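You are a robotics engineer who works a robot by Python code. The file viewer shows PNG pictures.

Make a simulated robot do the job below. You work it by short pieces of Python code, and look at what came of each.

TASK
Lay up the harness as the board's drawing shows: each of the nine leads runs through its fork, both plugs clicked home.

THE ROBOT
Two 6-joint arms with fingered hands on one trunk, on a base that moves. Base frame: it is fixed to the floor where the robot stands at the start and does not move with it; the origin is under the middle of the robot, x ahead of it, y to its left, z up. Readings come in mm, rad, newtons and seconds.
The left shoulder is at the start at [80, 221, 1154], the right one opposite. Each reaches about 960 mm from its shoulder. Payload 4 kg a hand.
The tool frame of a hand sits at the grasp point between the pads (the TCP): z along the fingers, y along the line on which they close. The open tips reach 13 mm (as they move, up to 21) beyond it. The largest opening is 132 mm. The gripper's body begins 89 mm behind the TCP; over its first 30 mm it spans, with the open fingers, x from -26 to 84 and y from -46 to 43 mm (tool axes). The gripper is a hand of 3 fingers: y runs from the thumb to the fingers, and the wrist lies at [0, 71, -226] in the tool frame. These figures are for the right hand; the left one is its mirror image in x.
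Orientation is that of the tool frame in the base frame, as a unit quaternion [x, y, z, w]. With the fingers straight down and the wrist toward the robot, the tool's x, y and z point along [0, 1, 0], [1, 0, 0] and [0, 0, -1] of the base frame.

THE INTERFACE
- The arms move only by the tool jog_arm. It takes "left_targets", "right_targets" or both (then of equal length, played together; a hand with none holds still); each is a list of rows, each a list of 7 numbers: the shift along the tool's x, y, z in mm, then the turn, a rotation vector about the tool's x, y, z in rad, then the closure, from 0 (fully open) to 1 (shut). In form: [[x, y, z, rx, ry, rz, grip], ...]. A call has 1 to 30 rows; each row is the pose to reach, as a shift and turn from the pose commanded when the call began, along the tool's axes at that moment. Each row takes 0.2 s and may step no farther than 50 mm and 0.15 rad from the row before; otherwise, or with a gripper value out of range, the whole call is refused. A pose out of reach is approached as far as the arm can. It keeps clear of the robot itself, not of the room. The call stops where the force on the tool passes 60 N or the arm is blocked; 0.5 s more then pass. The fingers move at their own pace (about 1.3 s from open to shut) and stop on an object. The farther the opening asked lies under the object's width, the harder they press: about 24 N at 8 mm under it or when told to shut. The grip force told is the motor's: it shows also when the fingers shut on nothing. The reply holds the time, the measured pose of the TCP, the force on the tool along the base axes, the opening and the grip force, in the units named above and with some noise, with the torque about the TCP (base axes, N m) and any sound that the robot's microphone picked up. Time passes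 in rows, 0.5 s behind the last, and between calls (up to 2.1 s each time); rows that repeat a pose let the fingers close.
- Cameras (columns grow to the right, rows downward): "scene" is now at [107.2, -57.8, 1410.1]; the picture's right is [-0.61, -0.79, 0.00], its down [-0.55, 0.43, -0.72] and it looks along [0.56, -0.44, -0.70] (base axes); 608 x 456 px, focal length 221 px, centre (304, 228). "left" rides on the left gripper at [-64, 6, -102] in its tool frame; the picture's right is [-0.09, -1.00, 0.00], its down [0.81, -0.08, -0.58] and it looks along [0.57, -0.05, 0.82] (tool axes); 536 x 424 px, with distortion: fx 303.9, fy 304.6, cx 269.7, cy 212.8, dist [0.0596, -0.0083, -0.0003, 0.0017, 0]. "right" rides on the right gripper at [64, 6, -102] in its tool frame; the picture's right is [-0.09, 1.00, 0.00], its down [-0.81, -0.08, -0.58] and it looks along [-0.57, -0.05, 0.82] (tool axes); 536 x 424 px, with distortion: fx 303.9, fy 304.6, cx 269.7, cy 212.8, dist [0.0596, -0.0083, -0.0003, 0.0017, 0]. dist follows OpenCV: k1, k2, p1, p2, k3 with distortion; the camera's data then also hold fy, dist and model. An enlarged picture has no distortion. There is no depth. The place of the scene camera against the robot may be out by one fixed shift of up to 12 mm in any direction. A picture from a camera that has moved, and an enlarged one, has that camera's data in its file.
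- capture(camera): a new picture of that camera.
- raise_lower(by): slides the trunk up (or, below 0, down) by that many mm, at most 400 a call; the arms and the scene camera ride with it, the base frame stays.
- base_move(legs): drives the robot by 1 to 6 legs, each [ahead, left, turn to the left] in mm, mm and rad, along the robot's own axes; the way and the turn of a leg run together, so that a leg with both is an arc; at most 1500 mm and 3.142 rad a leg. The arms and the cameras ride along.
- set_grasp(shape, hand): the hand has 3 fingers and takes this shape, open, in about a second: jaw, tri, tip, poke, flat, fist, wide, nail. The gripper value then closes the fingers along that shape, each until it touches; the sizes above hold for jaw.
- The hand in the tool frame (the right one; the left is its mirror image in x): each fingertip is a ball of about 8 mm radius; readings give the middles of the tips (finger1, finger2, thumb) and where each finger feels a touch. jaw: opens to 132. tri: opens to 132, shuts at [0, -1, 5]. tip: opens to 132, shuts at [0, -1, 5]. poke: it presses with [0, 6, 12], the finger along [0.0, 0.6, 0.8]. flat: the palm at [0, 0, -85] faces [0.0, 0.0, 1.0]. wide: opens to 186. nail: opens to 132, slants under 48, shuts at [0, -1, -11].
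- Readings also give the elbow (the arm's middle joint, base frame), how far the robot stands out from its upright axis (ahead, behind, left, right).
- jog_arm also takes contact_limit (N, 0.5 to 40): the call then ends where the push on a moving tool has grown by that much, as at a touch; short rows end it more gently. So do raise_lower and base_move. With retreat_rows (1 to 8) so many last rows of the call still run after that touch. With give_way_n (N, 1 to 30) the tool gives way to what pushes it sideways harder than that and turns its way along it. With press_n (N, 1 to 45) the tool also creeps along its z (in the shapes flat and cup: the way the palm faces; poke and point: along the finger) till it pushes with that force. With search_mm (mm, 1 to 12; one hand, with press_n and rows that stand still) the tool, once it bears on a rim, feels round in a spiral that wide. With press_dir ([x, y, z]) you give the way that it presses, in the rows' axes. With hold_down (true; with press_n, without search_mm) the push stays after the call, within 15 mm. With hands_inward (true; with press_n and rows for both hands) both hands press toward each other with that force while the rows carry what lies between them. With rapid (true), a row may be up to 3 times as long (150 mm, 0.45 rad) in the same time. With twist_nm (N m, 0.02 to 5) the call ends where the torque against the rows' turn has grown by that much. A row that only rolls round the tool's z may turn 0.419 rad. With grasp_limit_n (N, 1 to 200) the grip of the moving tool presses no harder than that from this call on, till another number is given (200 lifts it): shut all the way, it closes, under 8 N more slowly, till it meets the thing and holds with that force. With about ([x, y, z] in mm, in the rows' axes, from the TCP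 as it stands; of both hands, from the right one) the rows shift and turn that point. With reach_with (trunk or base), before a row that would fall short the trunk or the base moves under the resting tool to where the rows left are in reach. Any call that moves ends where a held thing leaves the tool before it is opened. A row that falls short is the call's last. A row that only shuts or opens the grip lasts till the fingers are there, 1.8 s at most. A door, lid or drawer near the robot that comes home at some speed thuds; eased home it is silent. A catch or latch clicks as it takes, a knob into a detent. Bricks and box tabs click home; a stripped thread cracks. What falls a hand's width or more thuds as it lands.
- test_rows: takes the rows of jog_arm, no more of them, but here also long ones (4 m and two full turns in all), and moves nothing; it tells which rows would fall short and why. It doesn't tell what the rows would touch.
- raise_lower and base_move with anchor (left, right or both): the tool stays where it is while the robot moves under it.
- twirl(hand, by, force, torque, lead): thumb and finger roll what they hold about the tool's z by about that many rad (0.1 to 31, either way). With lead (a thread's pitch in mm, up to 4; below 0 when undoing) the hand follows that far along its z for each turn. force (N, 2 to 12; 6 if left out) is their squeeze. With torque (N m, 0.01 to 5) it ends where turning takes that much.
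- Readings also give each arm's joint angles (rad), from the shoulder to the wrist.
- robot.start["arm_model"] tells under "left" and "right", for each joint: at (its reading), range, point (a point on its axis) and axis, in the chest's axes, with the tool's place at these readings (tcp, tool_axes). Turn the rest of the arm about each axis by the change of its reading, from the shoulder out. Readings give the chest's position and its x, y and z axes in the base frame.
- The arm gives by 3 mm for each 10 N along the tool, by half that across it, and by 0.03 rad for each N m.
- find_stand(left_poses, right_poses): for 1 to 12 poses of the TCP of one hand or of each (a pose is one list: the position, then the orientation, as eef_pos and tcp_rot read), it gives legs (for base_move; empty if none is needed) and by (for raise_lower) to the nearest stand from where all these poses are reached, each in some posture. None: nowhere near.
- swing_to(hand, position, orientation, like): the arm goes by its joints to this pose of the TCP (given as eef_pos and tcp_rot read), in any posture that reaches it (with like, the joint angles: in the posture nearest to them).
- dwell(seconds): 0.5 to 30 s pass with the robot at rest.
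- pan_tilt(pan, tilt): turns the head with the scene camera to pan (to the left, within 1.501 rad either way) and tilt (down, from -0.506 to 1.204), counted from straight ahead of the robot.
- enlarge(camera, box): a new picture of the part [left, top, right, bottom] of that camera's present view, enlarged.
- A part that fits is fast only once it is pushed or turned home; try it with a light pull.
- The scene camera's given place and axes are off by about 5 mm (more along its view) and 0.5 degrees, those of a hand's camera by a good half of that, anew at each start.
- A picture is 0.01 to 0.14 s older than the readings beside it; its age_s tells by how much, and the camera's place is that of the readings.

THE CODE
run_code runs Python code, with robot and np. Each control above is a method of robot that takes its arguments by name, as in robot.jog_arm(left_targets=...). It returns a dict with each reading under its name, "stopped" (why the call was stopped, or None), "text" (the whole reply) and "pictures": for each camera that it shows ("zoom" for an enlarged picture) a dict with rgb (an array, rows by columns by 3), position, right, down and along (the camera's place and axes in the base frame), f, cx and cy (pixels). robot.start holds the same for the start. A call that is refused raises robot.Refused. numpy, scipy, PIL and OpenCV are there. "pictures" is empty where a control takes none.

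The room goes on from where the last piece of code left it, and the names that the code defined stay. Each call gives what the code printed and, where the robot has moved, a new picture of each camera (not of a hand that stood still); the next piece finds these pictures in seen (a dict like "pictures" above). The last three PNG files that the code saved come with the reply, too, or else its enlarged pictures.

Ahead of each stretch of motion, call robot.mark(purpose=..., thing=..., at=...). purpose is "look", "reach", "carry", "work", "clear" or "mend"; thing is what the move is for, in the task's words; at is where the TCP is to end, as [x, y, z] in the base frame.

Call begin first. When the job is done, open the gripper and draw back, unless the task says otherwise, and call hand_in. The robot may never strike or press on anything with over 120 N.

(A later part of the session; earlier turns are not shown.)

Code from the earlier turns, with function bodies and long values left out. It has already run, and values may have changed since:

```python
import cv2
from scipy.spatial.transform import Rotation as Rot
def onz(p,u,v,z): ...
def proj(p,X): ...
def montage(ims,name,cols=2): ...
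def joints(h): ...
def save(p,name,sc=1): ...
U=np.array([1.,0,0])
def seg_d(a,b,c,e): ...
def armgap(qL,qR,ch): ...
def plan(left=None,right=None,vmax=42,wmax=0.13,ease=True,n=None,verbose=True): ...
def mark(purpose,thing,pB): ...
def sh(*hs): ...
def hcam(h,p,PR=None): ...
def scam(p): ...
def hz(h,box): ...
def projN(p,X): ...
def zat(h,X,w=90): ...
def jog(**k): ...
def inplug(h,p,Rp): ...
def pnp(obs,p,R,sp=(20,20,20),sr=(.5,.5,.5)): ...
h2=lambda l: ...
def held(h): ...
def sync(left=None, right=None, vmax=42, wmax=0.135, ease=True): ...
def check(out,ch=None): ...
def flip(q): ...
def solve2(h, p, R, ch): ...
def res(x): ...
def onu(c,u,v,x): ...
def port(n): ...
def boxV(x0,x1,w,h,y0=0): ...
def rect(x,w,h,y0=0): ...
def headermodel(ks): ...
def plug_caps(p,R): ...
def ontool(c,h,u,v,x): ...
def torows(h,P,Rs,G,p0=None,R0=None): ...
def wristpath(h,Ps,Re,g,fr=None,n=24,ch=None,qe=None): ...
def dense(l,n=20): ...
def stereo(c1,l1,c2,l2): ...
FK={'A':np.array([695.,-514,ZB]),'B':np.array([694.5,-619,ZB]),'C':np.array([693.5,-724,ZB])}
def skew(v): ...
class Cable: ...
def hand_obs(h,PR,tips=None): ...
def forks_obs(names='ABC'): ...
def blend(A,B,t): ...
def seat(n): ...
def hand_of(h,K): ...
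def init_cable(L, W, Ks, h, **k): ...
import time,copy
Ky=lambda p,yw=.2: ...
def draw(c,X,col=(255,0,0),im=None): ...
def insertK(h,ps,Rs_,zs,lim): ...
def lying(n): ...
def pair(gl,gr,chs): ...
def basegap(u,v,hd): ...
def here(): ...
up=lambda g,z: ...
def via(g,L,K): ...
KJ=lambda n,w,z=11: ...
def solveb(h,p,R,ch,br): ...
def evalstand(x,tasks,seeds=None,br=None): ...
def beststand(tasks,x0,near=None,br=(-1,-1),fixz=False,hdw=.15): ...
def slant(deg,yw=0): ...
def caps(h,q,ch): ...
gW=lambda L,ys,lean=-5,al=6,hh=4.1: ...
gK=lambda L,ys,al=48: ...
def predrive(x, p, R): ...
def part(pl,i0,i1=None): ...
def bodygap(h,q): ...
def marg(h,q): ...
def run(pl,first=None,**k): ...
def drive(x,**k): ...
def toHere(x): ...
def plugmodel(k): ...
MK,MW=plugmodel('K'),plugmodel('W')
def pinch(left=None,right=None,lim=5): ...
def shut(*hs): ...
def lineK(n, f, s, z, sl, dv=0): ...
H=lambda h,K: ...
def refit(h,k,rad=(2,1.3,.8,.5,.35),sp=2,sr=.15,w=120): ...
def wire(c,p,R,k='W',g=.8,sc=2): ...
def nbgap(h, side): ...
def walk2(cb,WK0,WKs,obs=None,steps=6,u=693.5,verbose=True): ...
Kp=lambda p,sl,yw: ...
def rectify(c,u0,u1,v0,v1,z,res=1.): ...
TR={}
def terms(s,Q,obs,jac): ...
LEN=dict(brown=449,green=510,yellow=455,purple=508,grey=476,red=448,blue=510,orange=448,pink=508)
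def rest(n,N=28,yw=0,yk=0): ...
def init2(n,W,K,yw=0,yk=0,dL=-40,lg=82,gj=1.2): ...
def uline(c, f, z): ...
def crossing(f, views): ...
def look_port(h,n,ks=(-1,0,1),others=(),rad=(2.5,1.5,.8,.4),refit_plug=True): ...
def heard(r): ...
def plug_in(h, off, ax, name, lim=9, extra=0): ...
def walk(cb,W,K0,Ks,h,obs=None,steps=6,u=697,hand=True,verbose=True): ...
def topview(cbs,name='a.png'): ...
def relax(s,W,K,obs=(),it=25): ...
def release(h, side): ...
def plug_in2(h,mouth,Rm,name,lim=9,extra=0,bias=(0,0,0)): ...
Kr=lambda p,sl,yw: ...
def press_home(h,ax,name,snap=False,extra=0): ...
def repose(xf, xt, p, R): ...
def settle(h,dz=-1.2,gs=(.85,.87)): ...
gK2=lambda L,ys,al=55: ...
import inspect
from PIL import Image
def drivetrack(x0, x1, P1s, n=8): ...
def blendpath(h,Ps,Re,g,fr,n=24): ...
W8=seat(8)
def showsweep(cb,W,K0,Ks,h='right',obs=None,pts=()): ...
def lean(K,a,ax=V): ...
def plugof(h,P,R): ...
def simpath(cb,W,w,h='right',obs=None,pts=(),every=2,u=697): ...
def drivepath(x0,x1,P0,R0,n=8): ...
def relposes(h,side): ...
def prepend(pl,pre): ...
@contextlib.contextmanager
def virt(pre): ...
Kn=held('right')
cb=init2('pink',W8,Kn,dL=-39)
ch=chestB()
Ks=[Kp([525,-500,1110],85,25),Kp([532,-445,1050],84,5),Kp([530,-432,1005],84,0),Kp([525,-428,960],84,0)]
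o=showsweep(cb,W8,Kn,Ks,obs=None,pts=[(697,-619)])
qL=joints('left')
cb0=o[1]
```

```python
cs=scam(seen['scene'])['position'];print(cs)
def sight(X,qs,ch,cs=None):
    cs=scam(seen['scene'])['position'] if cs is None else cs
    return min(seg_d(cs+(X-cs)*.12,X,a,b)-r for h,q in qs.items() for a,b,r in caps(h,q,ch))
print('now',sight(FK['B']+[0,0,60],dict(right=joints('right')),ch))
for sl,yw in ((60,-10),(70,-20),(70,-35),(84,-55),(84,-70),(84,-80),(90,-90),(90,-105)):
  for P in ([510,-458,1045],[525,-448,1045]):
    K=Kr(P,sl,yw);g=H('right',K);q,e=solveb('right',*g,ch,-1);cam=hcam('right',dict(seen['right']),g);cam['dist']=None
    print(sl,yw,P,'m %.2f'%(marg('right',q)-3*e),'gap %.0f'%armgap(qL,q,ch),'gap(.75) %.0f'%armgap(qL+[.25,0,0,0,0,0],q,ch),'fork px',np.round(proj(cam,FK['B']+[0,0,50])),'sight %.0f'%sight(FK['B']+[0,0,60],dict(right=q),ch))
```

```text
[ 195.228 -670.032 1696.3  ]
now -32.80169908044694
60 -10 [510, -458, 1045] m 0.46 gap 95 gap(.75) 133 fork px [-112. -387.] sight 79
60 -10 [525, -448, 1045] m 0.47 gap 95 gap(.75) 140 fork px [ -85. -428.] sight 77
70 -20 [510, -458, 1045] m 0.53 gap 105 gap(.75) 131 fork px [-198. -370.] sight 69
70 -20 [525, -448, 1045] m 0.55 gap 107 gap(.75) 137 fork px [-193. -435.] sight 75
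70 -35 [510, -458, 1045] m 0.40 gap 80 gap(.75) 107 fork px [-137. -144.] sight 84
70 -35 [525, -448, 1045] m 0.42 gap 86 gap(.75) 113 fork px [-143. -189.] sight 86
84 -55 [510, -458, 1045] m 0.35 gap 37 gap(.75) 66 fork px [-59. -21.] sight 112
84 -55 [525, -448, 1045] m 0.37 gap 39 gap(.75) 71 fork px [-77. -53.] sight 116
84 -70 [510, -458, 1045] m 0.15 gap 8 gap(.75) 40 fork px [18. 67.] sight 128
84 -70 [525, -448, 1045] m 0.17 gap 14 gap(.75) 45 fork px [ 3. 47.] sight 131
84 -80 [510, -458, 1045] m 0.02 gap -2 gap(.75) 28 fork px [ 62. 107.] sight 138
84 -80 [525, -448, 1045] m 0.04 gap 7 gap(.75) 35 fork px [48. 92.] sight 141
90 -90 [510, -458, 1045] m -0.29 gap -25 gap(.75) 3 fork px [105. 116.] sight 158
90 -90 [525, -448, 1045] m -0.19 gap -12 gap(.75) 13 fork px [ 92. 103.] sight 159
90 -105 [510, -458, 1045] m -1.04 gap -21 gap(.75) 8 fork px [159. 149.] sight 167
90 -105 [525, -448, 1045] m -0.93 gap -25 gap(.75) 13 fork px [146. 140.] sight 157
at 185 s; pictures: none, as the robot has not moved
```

```python
K1=Kr([512,-459,1045],84,-53);Km=Kr([510,-510,1120],80,-40)
o=showsweep(cb,W8,Kn,[Km,K1],obs=None,pts=[(697,-619)]);cbl=o[-1]
pl=plan(right=[(*H('right',Km),1),(*H('right',K1),1)],vmax=35)
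mark('carry','pink lead over fork B',pl['right'][0][-1]);r=run(pl);sh('right')
c=zat('scene',FK['B']+[0,0,50],70);im=np.ascontiguousarray(c['rgb'].copy())
cbl.relax(W8,held('right'),(),60);print(cbl.at(697))
for u,v in projN(c,cbl.X): cv2.circle(im,(int(u),int(v)),2,(0,0,255),-1)
Image.fromarray(im).resize((1216,912),Image.BICUBIC).save('/tmp/a.png')
```

```text
[ 511. -568. 1158.] at697 [-651.  996.] T 1061 ['  27/1013'] [-0.86  0.23  2.32 -0.64 -1.77 -2.36] m 0.24
[ 510. -548. 1146.] at697 [-646.  990.] T 984 ['  21/1004'] [-0.89  0.22  2.27 -0.66 -1.74 -2.27] m 0.27
[ 510. -529. 1133.] at697 [-640.  984.] T 951 ['  16/ 996'] [-0.92  0.22  2.21 -0.69 -1.71 -2.18] m 0.30
[ 510. -510. 1120.] at697 [-634.  979.] T 958 ['  12/ 987'] [-0.95  0.22  2.16 -0.71 -1.68 -2.09] m 0.33
[ 510. -497. 1101.] at697 [-631.  966.] T 787 ['   9/ 972'] [-0.99  0.21  2.09 -0.76 -1.65 -1.99] m 0.35
[ 511. -484. 1082.] at697 [-629.  954.] T 683 ['   7/ 958'] [-1.02  0.21  2.02 -0.82 -1.64 -1.88] m 0.37
[ 512. -472. 1064.] at697 [-626.  944.] T 620 ['   5/ 946'] [-1.05  0.21  1.95 -0.87 -1.63 -1.76] m 0.38
[ 512. -459. 1045.] at697 [-623.  934.] T 583 ['   3/ 935'] [-1.08  0.23  1.86 -0.91 -1.63 -1.65] m 0.38
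right rows 7 ikerr 0.000 marg 0.22 dq 0.16 low 223 qend [-1.08  0.23  1.86 -0.91 -1.63 -1.65]
armgap 43
[]
t 187.6 right [ 508.6 -466.3 1051.2] F [-0.3 -0.9  0.6] w 5.8 gf 24.0 tips [[12.3, -1.4, -0.1], [-11.8, 14.0, 5.4], [0.2, -8.8, 2.8]] [('right_touch', [None, [-9.0, 9.2, 3.9], [-1.6, -3.5, 2.4]])]
[ 697.    -622.117  934.912]
at 188 s; pictures: scene, right, a.png
```

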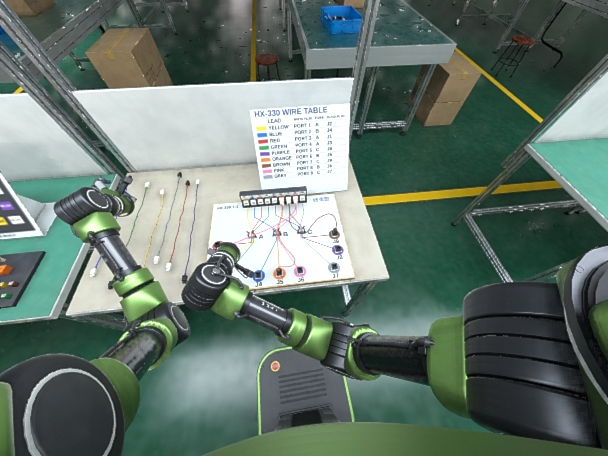

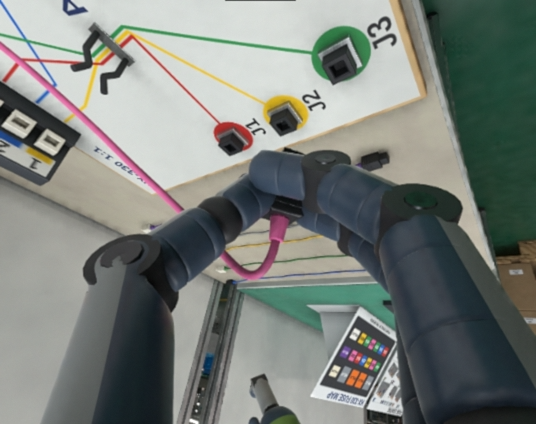

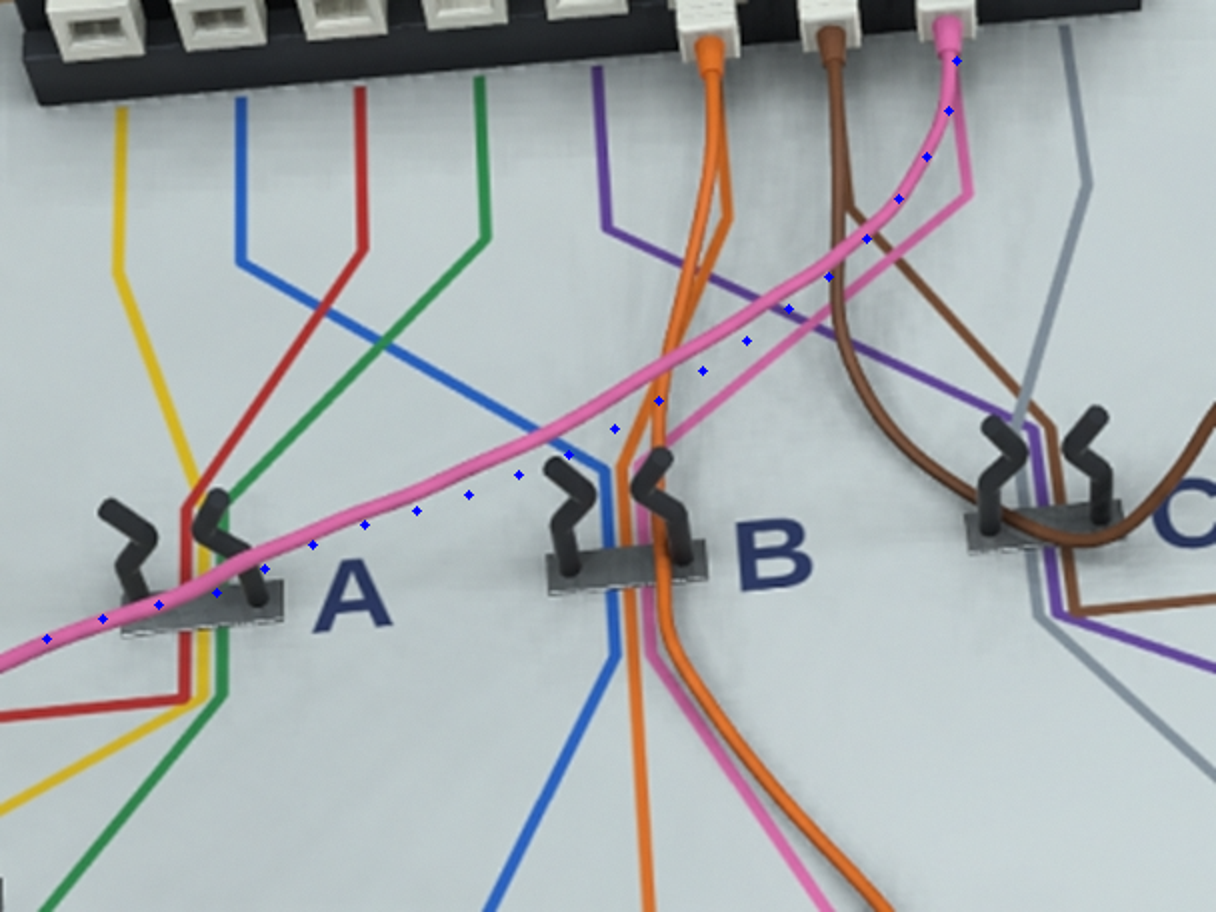

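```python
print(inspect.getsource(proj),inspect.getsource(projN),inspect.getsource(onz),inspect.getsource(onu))
cr=hz('right',[0,0,240,190]);Image.fromarray(cr['rgb']).save('/tmp/a.png');cS=c
def colmask(rgb,name):
    hsv=cv2.cvtColor(rgb,cv2.COLOR_RGB2HSV).astype(int);H_,S_,V_=hsv[...,0],hsv[...,1],hsv[...,2]
    return (H_>150)&(H_<174)&(S_>70)
m=colmask(cr['rgb'],'pink');ys,xs_=np.nonzero(m);line=np.array([(x,np.median(ys[xs_==x])) for x in range(5,400,20) if (xs_==x).sum()>3]);print(line)
```

```text
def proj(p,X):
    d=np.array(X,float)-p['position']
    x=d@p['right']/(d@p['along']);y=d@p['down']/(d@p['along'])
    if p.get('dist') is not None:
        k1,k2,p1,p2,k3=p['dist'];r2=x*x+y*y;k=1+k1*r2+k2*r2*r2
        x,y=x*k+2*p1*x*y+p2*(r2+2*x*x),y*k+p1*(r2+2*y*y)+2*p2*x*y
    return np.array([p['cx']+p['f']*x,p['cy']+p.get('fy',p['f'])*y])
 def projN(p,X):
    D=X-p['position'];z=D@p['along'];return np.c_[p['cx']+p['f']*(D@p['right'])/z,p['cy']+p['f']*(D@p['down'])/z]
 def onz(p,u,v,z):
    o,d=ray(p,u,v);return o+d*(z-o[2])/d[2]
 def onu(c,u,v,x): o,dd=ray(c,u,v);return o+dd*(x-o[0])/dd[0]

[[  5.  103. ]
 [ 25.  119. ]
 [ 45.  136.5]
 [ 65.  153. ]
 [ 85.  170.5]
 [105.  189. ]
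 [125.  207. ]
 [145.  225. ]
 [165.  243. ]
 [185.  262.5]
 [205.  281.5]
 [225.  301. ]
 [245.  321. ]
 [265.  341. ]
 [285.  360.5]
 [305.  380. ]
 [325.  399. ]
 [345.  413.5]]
at 188 s; pictures: a.png
```

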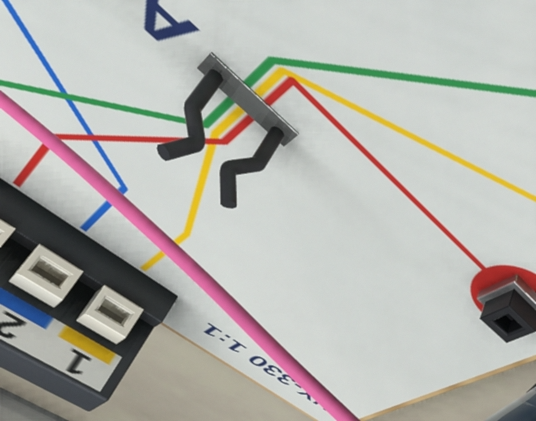

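```python
def tri_curve(c1,l1,c2,l2,zr=(870,1250)):
    L2=dense([np.array(x,float) for x in l2],20);out=[]
    for x in l1:
        zs=np.arange(*zr,.5);X=np.array([onz(c1,*x,z) for z in zs]);D=np.linalg.norm(projN(c2,X)[:,None]-L2[None],axis=2).min(1);i=D.argmin();out.append(np.r_[X[i],D[i]])
    return np.array(out)
ls=np.array([(0,662),(120,612),(250,560),(400,497),(550,432),(610,402),(660,372),(760,305)])/2
tips=[(553,467),(662,458)];bias=np.mean([onz(cS,*np.array(t)/2,920) for t in tips],0)-(FK['B']+[0,0,52]);print('bias',bias,FK['B'])
T3=tri_curve(cS,ls,cr,line);print(T3.round(1));print(cbl.X[6:20].round(0))
for z in (930,940,950,960): print(z,[ (onz(cS,*x,z)-bias).round(0) for x in ls[4:7]])
```

```text
bias [-0.325  1.678  0.   ] [ 697. -619.  868.]
[[ 600.5 -498.4 1018.     0.7]
 [ 620.9 -518.4  999.     0.3]
 [ 642.3 -542.3  980.     0.4]
 [ 678.9 -570.3  942.    44.9]
 [ 740.1 -599.7  870.   144.3]
 [ 747.5 -615.6  870.   195. ]
 [ 755.2 -629.1  870.   244.2]
 [ 773.2 -656.6  870.   356.7]]
[[ 741. -664.  913.]
 [ 729. -653.  918.]
 [ 718. -642.  923.]
 [ 707. -631.  929.]
 [ 696. -621.  936.]
 [ 685. -610.  943.]
 [ 676. -599.  951.]
 [ 666. -588.  960.]
 [ 657. -578.  970.]
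 [ 648. -567.  979.]
 [ 639. -558.  989.]
 [ 628. -549.  998.]
 [ 617. -540. 1008.]
 [ 609. -531. 1019.]]
930 [array([ 701., -607.,  930.]), array([ 708., -621.,  930.]), array([ 715., -634.,  930.])]
940 [array([ 694., -607.,  940.]), array([ 701., -622.,  940.]), array([ 708., -634.,  940.])]
950 [array([ 688., -608.,  950.]), array([ 694., -623.,  950.]), array([ 701., -635.,  950.])]
960 [array([ 681., -609.,  960.]), array([ 688., -623.,  960.]), array([ 695., -635.,  960.])]
at 188 s; pictures: none, as the robot has not moved
```

```python
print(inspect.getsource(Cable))
lsall=np.array([(0,662),(120,612),(250,560),(400,497),(550,432),(660,372),(760,305),(860,238),(920,170),(945,100)])/2
def cberr(cb):
    X=dense(list(cb.X+bias),6);e1=np.linalg.norm(projN(cS,X)[None]-lsall[:,None],axis=2).min(1)/1.85
    e2=np.linalg.norm(X[None]-T3[:3,None,:3],axis=2).min(1);return e1,e2
Kn=held('right')
for lg in (60,82):
  for dL in (-48,-39,-28):
    for gj in (.5,1.2):
        c_=init2('pink',W8,Kn,dL=dL,lg=lg,gj=gj);e1,e2=cberr(c_);print(lg,dL,gj,e1.round(0),e2.round(0),c_.at(697).round(0))
```

```text
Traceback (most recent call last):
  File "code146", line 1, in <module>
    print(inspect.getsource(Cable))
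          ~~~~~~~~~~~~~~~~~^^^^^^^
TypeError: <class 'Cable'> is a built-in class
at 188 s; pictures: none, as the robot has not moved
```

```python
lsall=np.array([(0,662),(120,612),(250,560),(400,497),(550,432),(660,372),(760,305),(860,238),(920,170),(945,100)])/2
def cberr(cb):
    X=dense(list(cb.X+bias),6);e1=np.linalg.norm(projN(cS,X)[None]-lsall[:,None],axis=2).min(1)/1.85
    e2=np.linalg.norm(X[None]-T3[:3,None,:3],axis=2).min(1);return e1,e2
Kn=held('right')
for lg in (60,82):
  for dL in (-48,-39,-28):
    for gj in (.5,1.2):
        c_=init2('pink',W8,Kn,dL=dL,lg=lg,gj=gj);e1,e2=cberr(c_);print(lg,dL,gj,e1.round(0),e2.round(0),c_.at(697).round(0))
```

```text
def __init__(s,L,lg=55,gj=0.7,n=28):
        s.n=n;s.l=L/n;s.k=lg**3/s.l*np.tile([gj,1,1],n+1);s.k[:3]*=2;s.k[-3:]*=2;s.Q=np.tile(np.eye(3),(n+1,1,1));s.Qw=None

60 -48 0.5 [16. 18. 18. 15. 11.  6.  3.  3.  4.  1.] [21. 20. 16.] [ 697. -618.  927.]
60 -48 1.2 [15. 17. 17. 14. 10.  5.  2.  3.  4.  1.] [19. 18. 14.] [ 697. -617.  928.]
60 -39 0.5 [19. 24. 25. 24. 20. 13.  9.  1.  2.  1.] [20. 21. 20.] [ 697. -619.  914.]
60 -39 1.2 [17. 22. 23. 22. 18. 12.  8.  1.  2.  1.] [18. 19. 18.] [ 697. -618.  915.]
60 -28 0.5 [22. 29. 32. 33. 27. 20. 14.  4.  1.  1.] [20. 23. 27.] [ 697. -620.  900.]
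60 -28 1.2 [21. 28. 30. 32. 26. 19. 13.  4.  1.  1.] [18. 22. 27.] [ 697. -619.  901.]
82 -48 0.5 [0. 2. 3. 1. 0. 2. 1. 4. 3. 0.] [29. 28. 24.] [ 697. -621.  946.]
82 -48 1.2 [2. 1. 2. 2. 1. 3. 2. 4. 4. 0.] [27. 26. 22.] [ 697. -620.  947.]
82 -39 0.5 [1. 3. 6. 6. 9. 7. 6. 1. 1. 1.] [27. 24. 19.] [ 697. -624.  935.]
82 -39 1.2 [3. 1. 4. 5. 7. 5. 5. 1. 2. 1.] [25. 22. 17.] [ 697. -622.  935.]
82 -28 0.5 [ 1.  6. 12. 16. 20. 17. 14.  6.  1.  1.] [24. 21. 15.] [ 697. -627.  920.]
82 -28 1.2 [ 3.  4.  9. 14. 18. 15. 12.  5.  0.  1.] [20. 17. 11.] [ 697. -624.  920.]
at 188 s; pictures: none, as the robot has not moved
```

```python
cR=hz('right',[0,0,400,316]);im=np.ascontiguousarray(cR['rgb'].copy());print(cR['position'])
for dL,col in((-48,(0,0,255)),(-39,(0,160,0))):
    c_=init2('pink',W8,Kn,dL=dL,lg=82,gj=1.2)
    for u,v in projN(cR,c_.X[8:]): cv2.circle(im,(int(u),int(v)),3,col,-1)
for p_ in forks_obs('A'):
    u,v=proj(cR,p_[:3]);cv2.circle(im,(int(u),int(v)),1,(255,0,0),-1)
Image.fromarray(im).resize((1072,848),Image.BICUBIC).save('/tmp/a.png');print(c_.X[12:].round(0))
```

```text
[ 442.951 -543.454 1115.588]
[[ 676. -599.  951.]
 [ 666. -588.  960.]
 [ 657. -578.  969.]
 [ 649. -567.  979.]
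 [ 639. -558.  989.]
 [ 628. -549.  998.]
 [ 617. -540. 1008.]
 [ 609. -531. 1019.]
 [ 601. -522. 1030.]
 [ 591. -513. 1041.]
 [ 582. -504. 1052.]
 [ 574. -495. 1064.]
 [ 564. -486. 1073.]
 [ 552. -477. 1080.]
 [ 538. -468. 1083.]
 [ 524. -460. 1078.]
 [ 515. -457. 1064.]]
at 188 s; pictures: a.png
```

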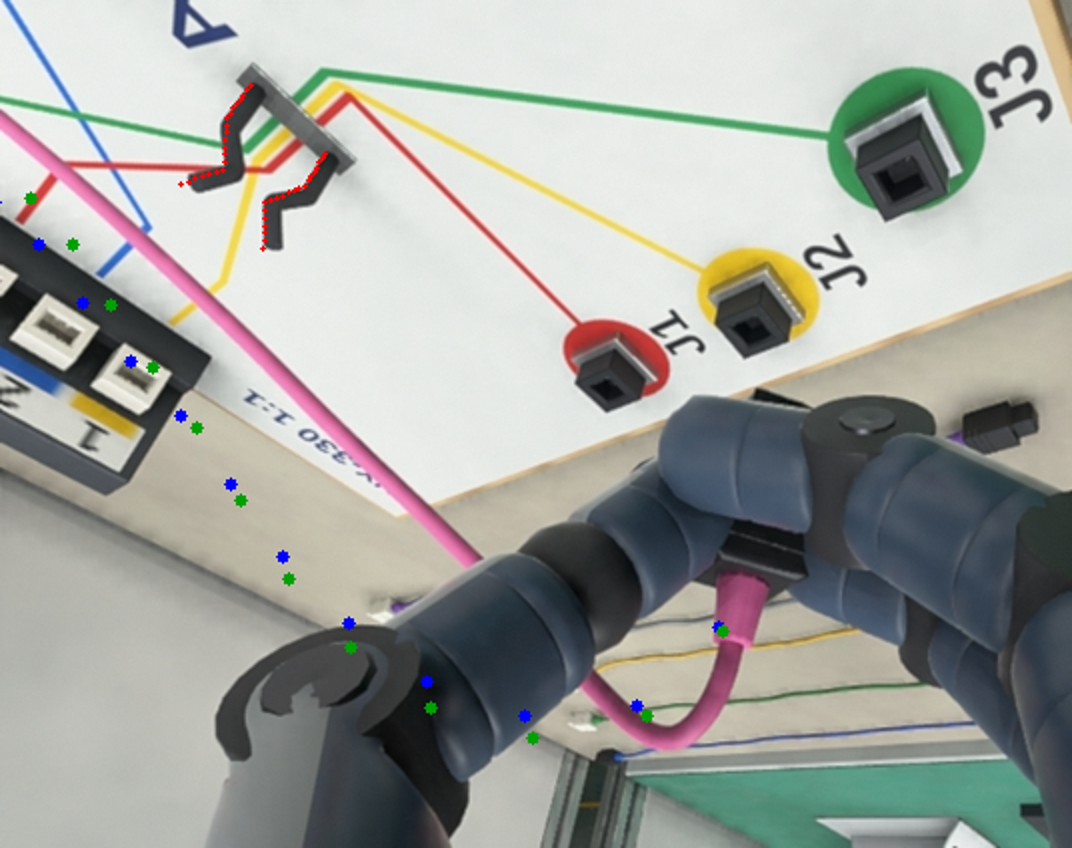

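```python
cb=init2('pink',W8,Kn,dL=-42,lg=78);print(cb.at(697))
Ks=[Kr([492,-484,1040],84,-53),Kr([487,-478,1000],84,-53),Kr([482,-478,950],84,-53)]
o=showsweep(cb,W8,Kn,Ks,obs=None,pts=[(697,-619)])
```

```text
[ 697.    -620.9    935.431]
[ 507. -464. 1043.] at697 [-625.  933.] T 593 ['   5/ 934'] [-1.08  0.21  1.88 -0.91 -1.63 -1.65] m 0.38
[ 502. -471. 1042.] at697 [-629.  931.] T 580 ['   8/ 933'] [-1.09  0.18  1.91 -0.92 -1.63 -1.65] m 0.37
[ 497. -477. 1041.] at697 [-632.  929.] T 569 ['  10/ 932'] [-1.09  0.16  1.93 -0.92 -1.64 -1.65] m 0.37
[ 492. -484. 1040.] at697 [-636.  927.] T 561 ['  13/ 931'] [-1.09  0.14  1.96 -0.92 -1.65 -1.65] m 0.36
[ 491. -482. 1030.] at697 [-636.  921.] T 526 ['  14/ 924'] [-1.1   0.13  1.94 -0.92 -1.63 -1.63] m 0.38
[ 490. -481. 1020.] at697 [-636.  914.] T 497 ['  14/ 918'] [-1.1   0.13  1.92 -0.92 -1.62 -1.6 ] m 0.39
[ 488. -480. 1010.] at697 [-636.  909.] T 474 ['  14/ 911'] [-1.11  0.12  1.89 -0.92 -1.6  -1.58] m 0.41
[ 487. -478. 1000.] at697 [-637.  903.] T 455 ['  14/ 905'] [-1.11  0.11  1.87 -0.92 -1.59 -1.55] m 0.42
[ 486. -478.  988.] at697 [-638.  896.] T 427 ['  15/ 897'] [-1.12  0.1   1.85 -0.92 -1.57 -1.52] m 0.44
[ 484. -478.  975.] at697 [-639.  889.] T 405 ['  16/ 890'] [-1.12  0.09  1.82 -0.92 -1.55 -1.49] m 0.46
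[ 483. -478.  962.] at697 [-639.  882.] T 387 ['  16/ 883'] [-1.12  0.08  1.79 -0.92 -1.53 -1.46] m 0.48
[ 482. -478.  950.] at697 [-640.  876.] T 373 ['  17/ 877'] [-1.12  0.08  1.77 -0.93 -1.51 -1.43] m 0.50
at 188 s; pictures: none, as the robot has not moved
```

```python
pl=plan(right=[(*H('right',Kr([499,-475,1041],84,-53)),1),(*H('right',Kr([496,-474,1018],84,-53)),1)],vmax=14)
mark('carry','pink lead into fork B',pl['right'][0][-1]);r=run(pl);sh('right')
c=zat('scene',FK['B']+[0,0,50],50);save(c,'/tmp/a.png',1.5)
```

```text
right rows 5 ikerr 0.000 marg 0.37 dq 0.04 low 198 qend [-1.09  0.15  1.89 -0.91 -1.6  -1.6 ]
armgap 45
[]
t 189.3 right [ 491.8 -484.4 1024.8] F [-0.  -0.3 -0.2] w 5.8 gf 23.4 tips [[12.3, -1.4, -0.1], [-11.8, 14.0, 5.4], [0.2, -8.8, 2.8]] [('right_touch', [None, [-9.1, 9.7, 3.4], [-2.0, -3.3, 2.8]])]
at 189 s; pictures: scene, right, a.png
```

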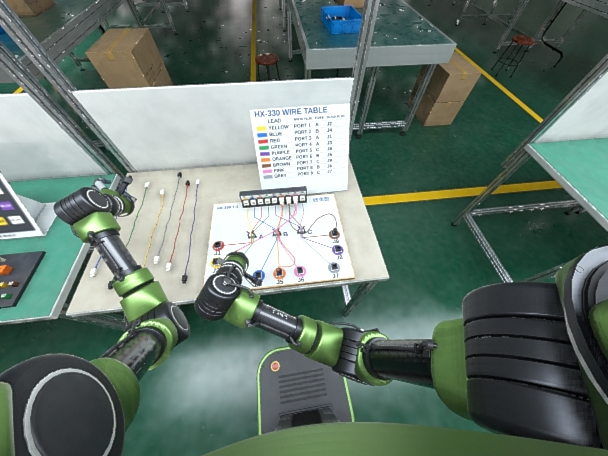

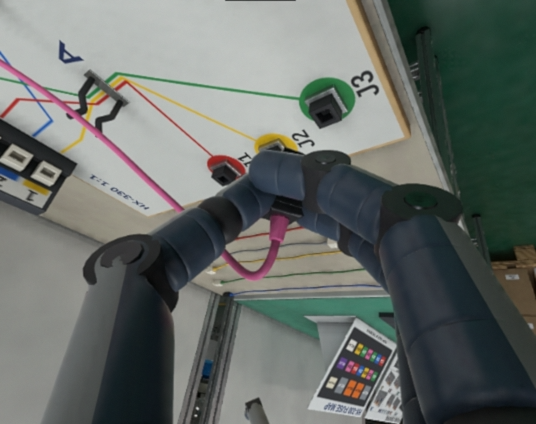

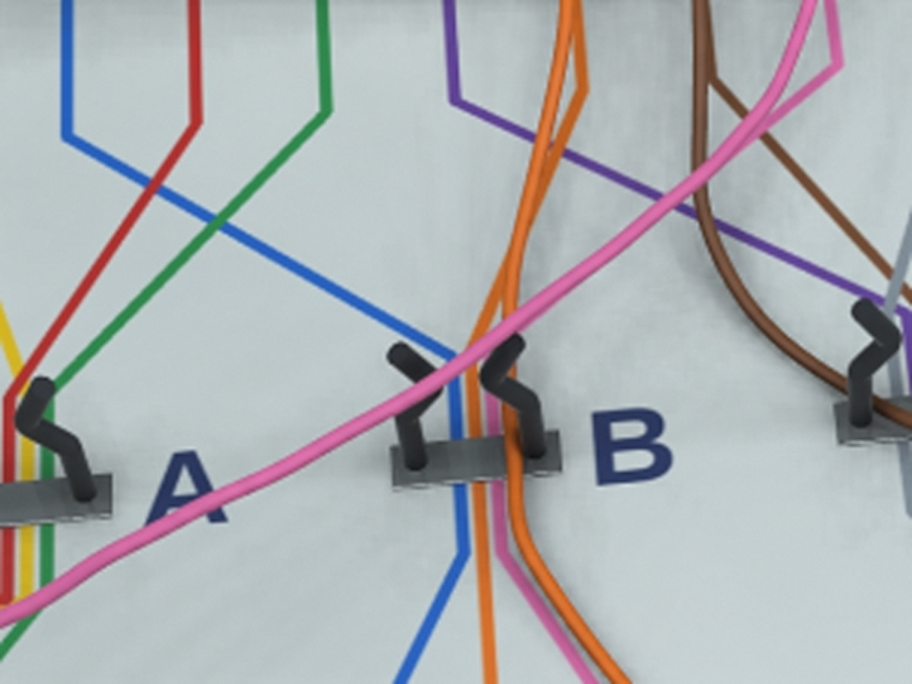

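```python
pl=plan(right=[(*H('right',Kr([490,-478,980],85,-55)),1),(*H('right',Kr([480,-500,945],86,-62)),1)],vmax=22)
mark('carry','pink lead into fork B',pl['right'][0][-1]);r=run(pl);sh('right')
c=zat('scene',FK['B']+[0,0,40],40);c2=zat('scene',np.array([600,-640,900.]),90);montage([c['rgb'],c2['rgb']],'/tmp/a.png')
```

```text
right rows 6 ikerr 0.000 marg 0.39 dq 0.08 low 135 qend [-1.14  0.06  1.76 -0.99 -1.62 -1.29]
armgap 42
[]
t 190.9 right [ 475.6 -506.2  951.7] F [0.1 1.3 0.1] w 5.8 gf 24.0 tips [[12.3, -1.4, -0.1], [-11.8, 14.0, 5.4], [0.2, -8.8, 2.8]] [('right_touch', [None, [-8.9, 8.8, 3.3], [-1.3, -4.1, 3.3]])]
at 191 s; pictures: scene, right, a.png
```

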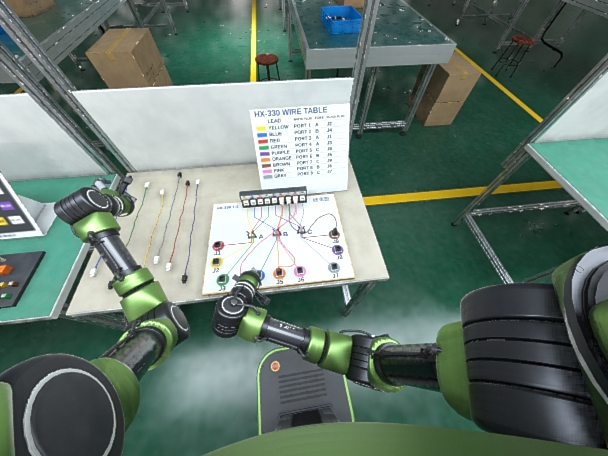

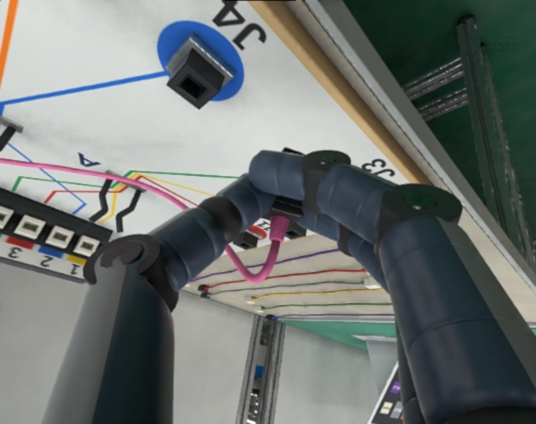

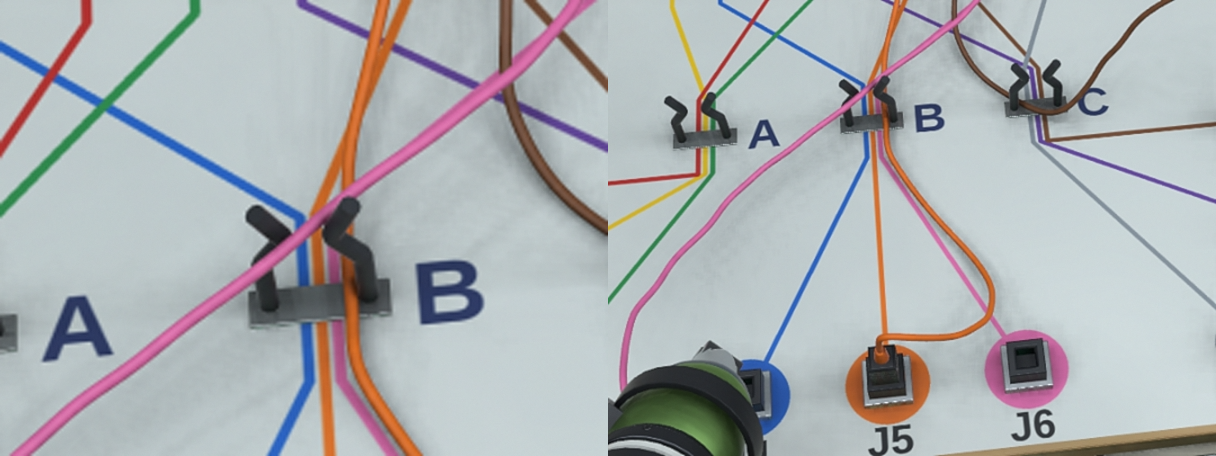

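```python
cO=c2
orange_px=np.array([(885,150),(900,178),(940,222),(975,258),(992,295),(980,325),(945,338),(900,338),(881,342)])-[608,0]
cbo=init2('orange',seat(6),KJ(5,-U),dL=-39) if 'orange' in LEN else None
print(LEN.keys(),TR.keys())
Kn=held('right');cb=copy.deepcopy(o[0]);obs=forks_obs()
def angle(cb,u=697):
    a,b=cb.at(u+8),cb.at(u-8);return np.degrees(np.arctan2(b[1]-a[1],16))
cb=init2('pink',W8,Kr([515,-455,1045],84,-53),dL=-42,lg=78)
K0=Kr([515,-455,1045],84,-53)
for K in [Kr([510,-452,1000],84,-53),Kn,Kr([476,-540,940],88,-70),Kr([476,-570,945],88,-75),Kr([476,-590,1000],88,-80),Kr([480,-640,1030],88,-85),Kr([490,-700,1000],90,-90),KJ(6,-U,45),KJ(6,-U)]:
    for t in np.linspace(0,1,7)[1:]: cb.relax(W8,blend(K0,K,t),obs,25)
    K0=K;print(K[0].round(),cb.at(697).round(),'ang %.0f'%angle(cb),'T %.0f'%cb.T,[cb.at(u).round().tolist() for u in(640,580,545)])
```

```text
dict_keys(['brown', 'green', 'yellow', 'purple', 'grey', 'red', 'blue', 'orange', 'pink']) dict_keys(['brown', 'green', 'yellow', 'purple', 'grey', 'red', 'blue', 'orange', 'pink'])
[ 510. -452. 1000.] [ 697. -620.  904.] ang 45 T 451 [[640.0, -554.0, 947.0], [580.0, -497.0, 1011.0], [545.0, -468.0, 1039.0]]
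[ 481. -498.  945.] [ 697. -628.  870.] ang 41 T 290 [[640.0, -574.0, 891.0], [580.0, -537.0, 943.0], [545.0, -516.0, 979.0]]
[ 476. -540.  940.] [ 697. -627.  870.] ang 42 T 235 [[640.0, -574.0, 885.0], [580.0, -549.0, 941.0], [545.0, -540.0, 977.0]]
[ 476. -570.  945.] [ 697. -627.  870.] ang 42 T 229 [[640.0, -577.0, 884.0], [580.0, -560.0, 943.0], [545.0, -558.0, 980.0]]
[ 476. -590. 1000.] [ 697. -629.  876.] ang 30 T 334 [[640.0, -600.0, 907.0], [580.0, -592.0, 977.0], [545.0, -588.0, 1022.0]]
[ 480. -640. 1030.] [ 697. -629.  888.] ang 23 T 390 [[640.0, -613.0, 925.0], [580.0, -622.0, 1002.0], [545.0, -626.0, 1048.0]]
[ 490. -700. 1000.] [ 697. -629.  875.] ang 18 T 326 [[640.0, -623.0, 901.0], [580.0, -651.0, 979.0], [545.0, -668.0, 1025.0]]
[ 518. -696.  930.] [ 697. -627.  870.] ang 40 T 216 [[640.0, -589.0, 874.0], [580.0, -600.0, 930.0], [545.0, -645.0, 976.0]]
[ 518. -696.  896.] [ 697. -613.  870.] ang 44 T 213 [[640.0, -576.0, 873.0], [580.0, -592.0, 912.0], [545.0, -636.0, 945.0]]
at 191 s; pictures: none, as the robot has not moved
```

```python
pl=plan(right=[(*H('right',Kr([474,-540,955],88,-70)),1),(*H('right',Kr([470,-585,990],88,-80)),1)],vmax=25)
mark('carry','pink lead into fork B',pl['right'][0][-1]);r=run(pl);sh('right')
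c=zat('scene',FK['B']+[0,0,40],40);c2=zat('right',FK['B']+[0,0,40],110);montage([c['rgb'],c2['rgb']],'/tmp/a.png')
```

```text
right rows 6 ikerr 0.000 marg 0.09 dq 0.07 low 137 qend [-1.13 -0.03  1.98 -1.1  -1.91 -1.24]
armgap 52
[]
t 192.5 right [ 462.6 -591.8  996. ] F [-0.5  0.6  0. ] w 5.8 gf 23.5 tips [[12.3, -1.4, -0.1], [-11.8, 14.0, 5.4], [0.2, -8.8, 2.8]] [('right_touch', [None, [-8.7, 8.8, 4.0], [-1.9, -3.6, 3.2]])]
at 193 s; pictures: scene, right, a.png
```

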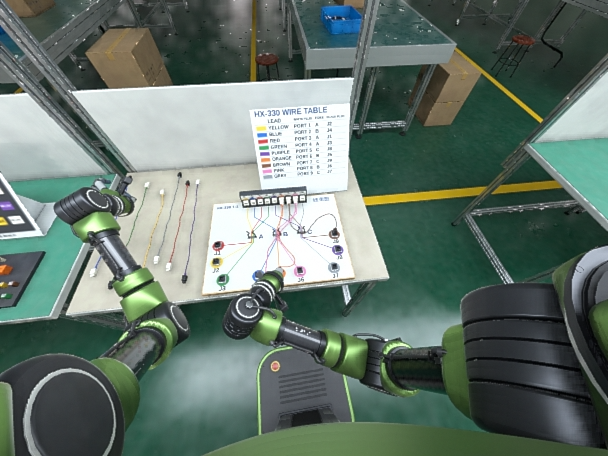

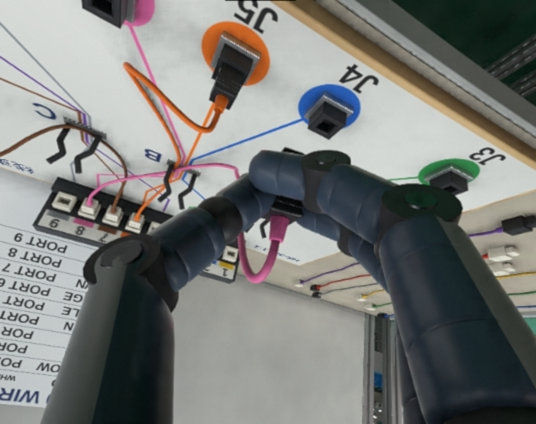

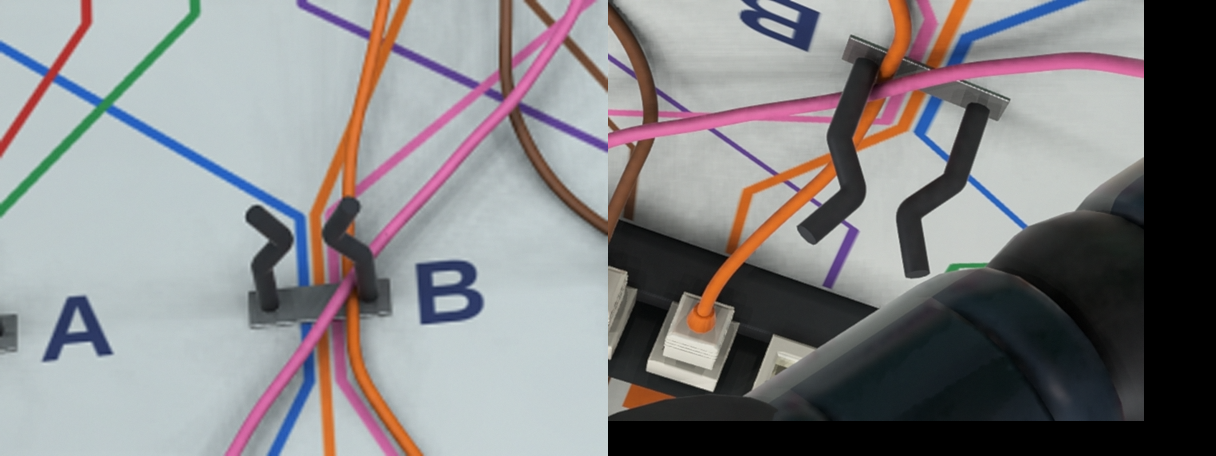

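```python
pk,Rk=held('right');cS=zat('scene',pk,30);cK=zat('right',pk+Rk[:,0]*0,120)
Image.fromarray(wire(cS,pk,Rk,'K',.7)).save('/tmp/a.png');Image.fromarray(wire(cK,pk,Rk,'K',.6)).save('/tmp/b.png');inplug('right',pk,Rk)
```

```text
right tips [[-0.3, 11.0, 18.0], [-3.9, -12.9, 1.7], [-5.4, 12.8, 4.6]] touch [None, [-4.8, -6.9, 3.1], [-4.9, 7.2, 4.5]]
at 193 s; pictures: a.png, b.png
```

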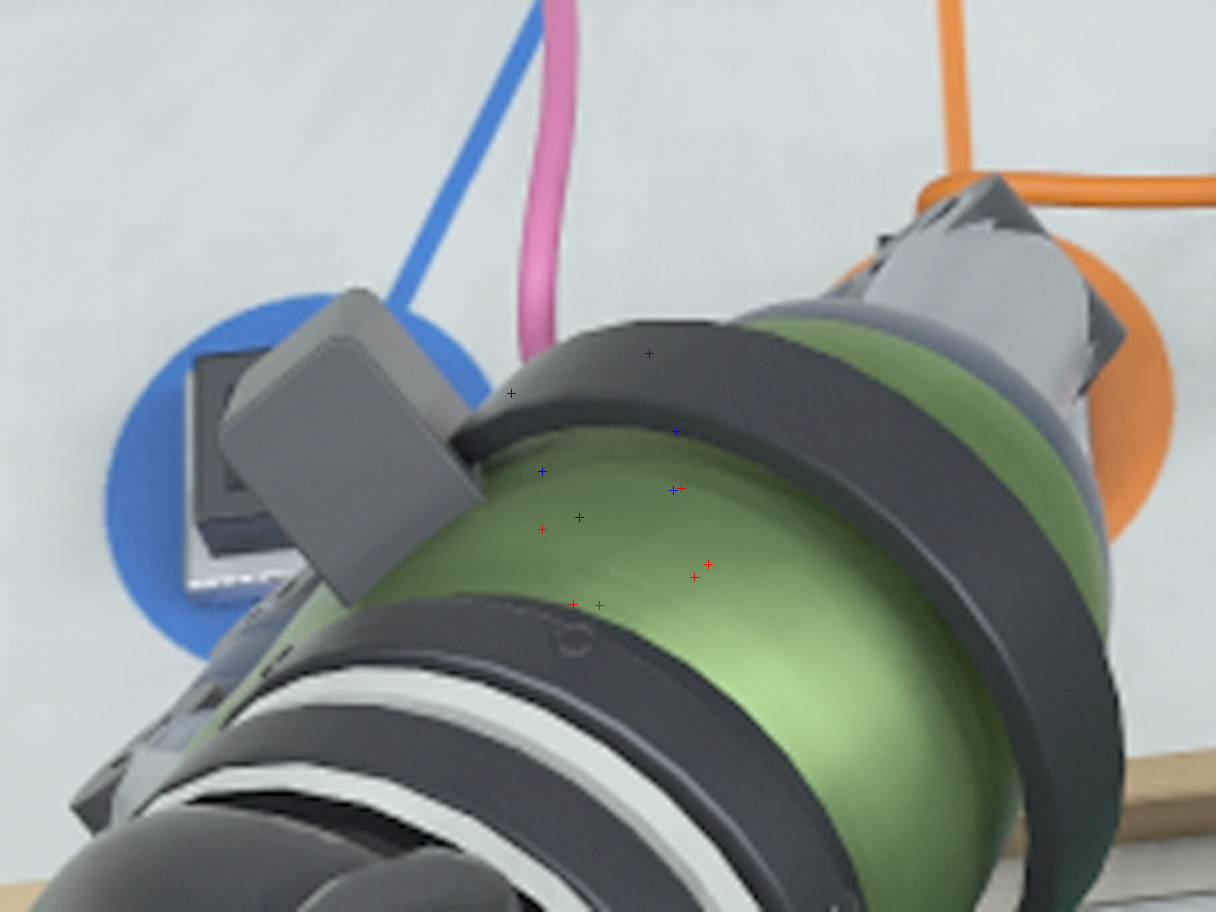

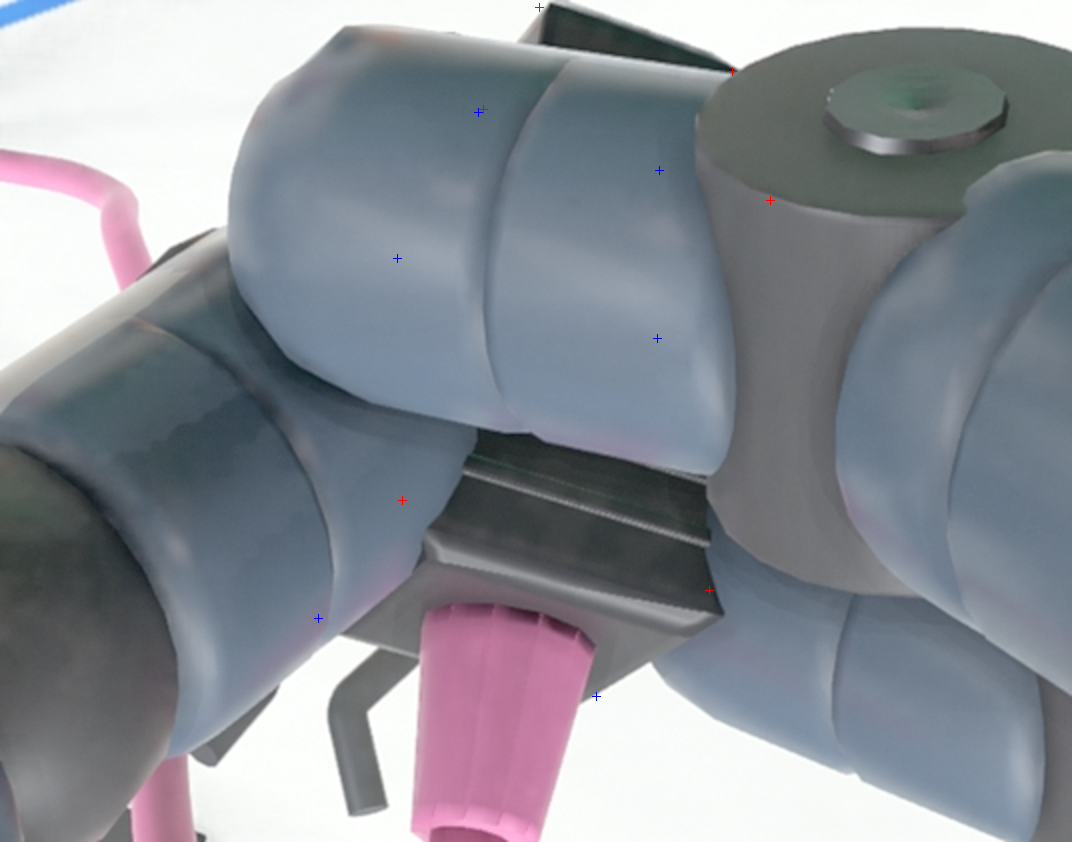

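```python
cK=zat('right',pk+Rk[:,0]*-1,140);Image.fromarray(wire(cK,pk,Rk,'K',.6)).save('/tmp/b.png')
print(MK['polys'][0].__dict__.keys() if hasattr(MK['polys'][0],'__dict__') else MK['polys'][0])
for P_ in MK['polys']: print(np.unique(np.abs(P_.V if hasattr(P_,'V') else list(P_.__dict__.values())[0])*[1,1,1],axis=0).round(1).tolist())
```

```text
dict_keys(['V', 'eq', 'use', 'E'])
[[9.6, 6.6, 8.0], [9.6, 7.5, 7.1], [11.0, 5.7, 6.8], [11.0, 6.3, 6.2], [11.0, 6.6, 8.0], [11.0, 7.5, 7.1]]
[[11.0, 4.6, 5.3], [11.0, 5.2, 4.7], [19.3, 4.6, 5.3], [19.3, 5.2, 4.7], [20.1, 4.1, 4.6], [20.1, 4.6, 4.2]]
[[11.0, 0.0, 4.6], [11.0, 0.0, 4.6], [11.0, 2.3, 4.0], [11.0, 2.3, 4.0], [11.0, 2.3, 4.0], [11.0, 4.0, 2.3], [11.0, 4.0, 2.3], [11.0, 4.0, 2.3], [11.0, 4.6, 0.0], [11.0, 4.6, 0.0], [21.2, 0.0, 3.3], [21.2, 0.0, 3.3], [21.2, 1.6, 2.9], [21.2, 1.7, 2.9], [21.2, 1.7, 2.9], [21.2, 2.9, 1.7], [21.2, 2.9, 1.6], [21.2, 2.9, 1.6], [21.2, 3.3, 0.0], [21.2, 3.3, 0.0], [40.0, 0.0, 3.3], [40.0, 0.0, 3.3], [40.0, 1.6, 2.9], [40.0, 1.7, 2.9], [40.0, 1.7, 2.9], [40.0, 2.9, 1.7], [40.0, 2.9, 1.6], [40.0, 2.9, 1.6], [40.0, 3.3, 0.0], [40.0, 3.3, 0.0]]
at 193 s; pictures: b.png
```

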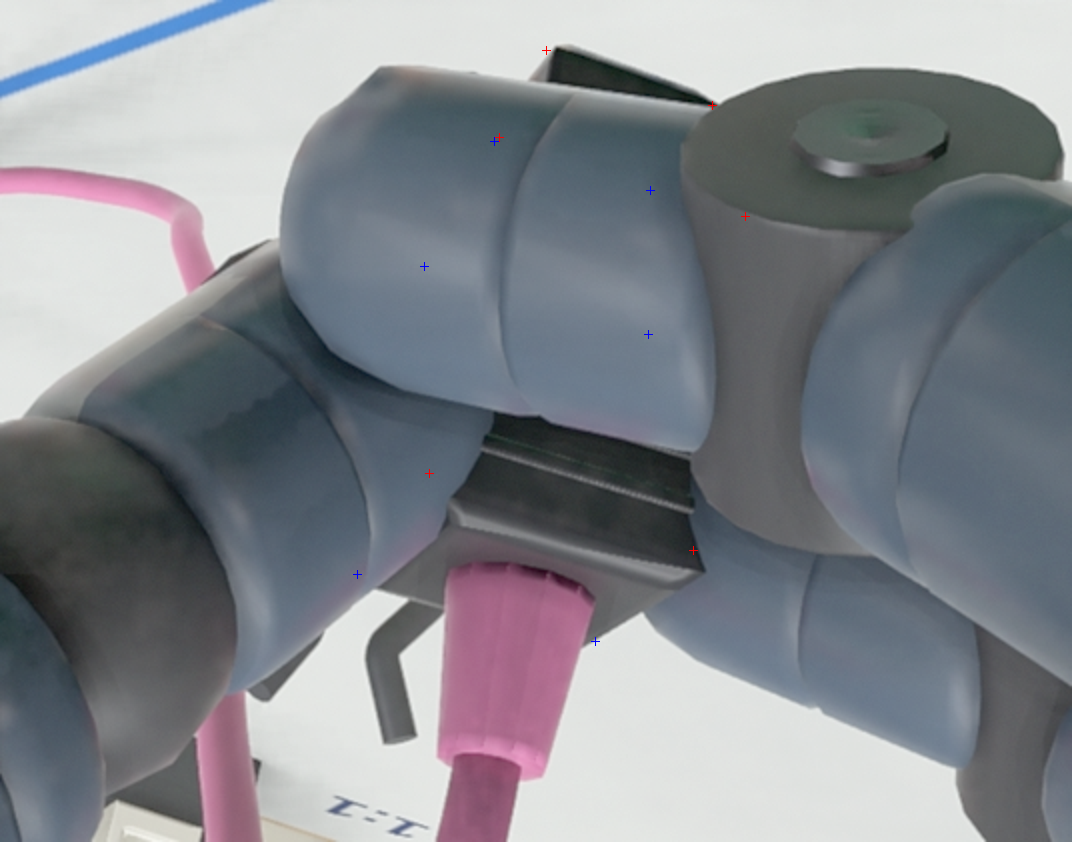

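```python
obsK=h2([((19.3,4.9,5.1),(555,48)),((19.3,-4.9,5.1),(718,106)),((-9.6,7.0,7.6),(452,498)),((-9.6,-7.0,7.6),(704,571)),((-11,6.0,6.5),(462,524)),((-11,-6.0,6.5),(676,588)),((-9.6,7.0,-7.6),(376,592)),((-21.1,0,0),(491,762)),((-11,0,0),(520,594))])
for sp in (1,3):
    p2,R2=pnp([(cK,obsK)],pk,Rk,sp=(sp,)*3,sr=(.2,.2,.2));print((Rk.T@(p2-pk)).round(1),np.degrees(Rot.from_matrix(Rk.T@R2).as_rotvec()).round(1),'nose',(Rk.T@(p2+20*R2[:,0]-pk-20*Rk[:,0])).round(1));inplug('right',p2,R2)
p2,R2=pnp([(cK,obsK)],pk,Rk,sp=(1,)*3,sr=(.2,.2,.2))
Image.fromarray(wire(cK,p2,R2,'K',.6)).save('/tmp/b.png')
```

```text
pnp rms mm 0.30
[-0.3 -0.6  0.2] [ 2.  -1.6  1.3] nose [-0.3 -0.1  0.8]
right tips [[0.8, 12.2, 17.3], [-3.9, -12.2, 2.0], [-4.7, 13.6, 4.0]] touch [None, [-4.5, -6.1, 3.2], [-4.3, 8.0, 4.2]]
pnp rms mm 0.30
[-0.4 -0.6  0.3] [ 1.9 -1.6  1.3] nose [-0.4 -0.1  0.9]
right tips [[0.9, 12.1, 17.3], [-3.8, -12.2, 1.9], [-4.7, 13.6, 3.9]] touch [None, [-4.5, -6.1, 3.1], [-4.3, 8.0, 4.1]]
pnp rms mm 0.30
at 193 s; pictures: b.png
```

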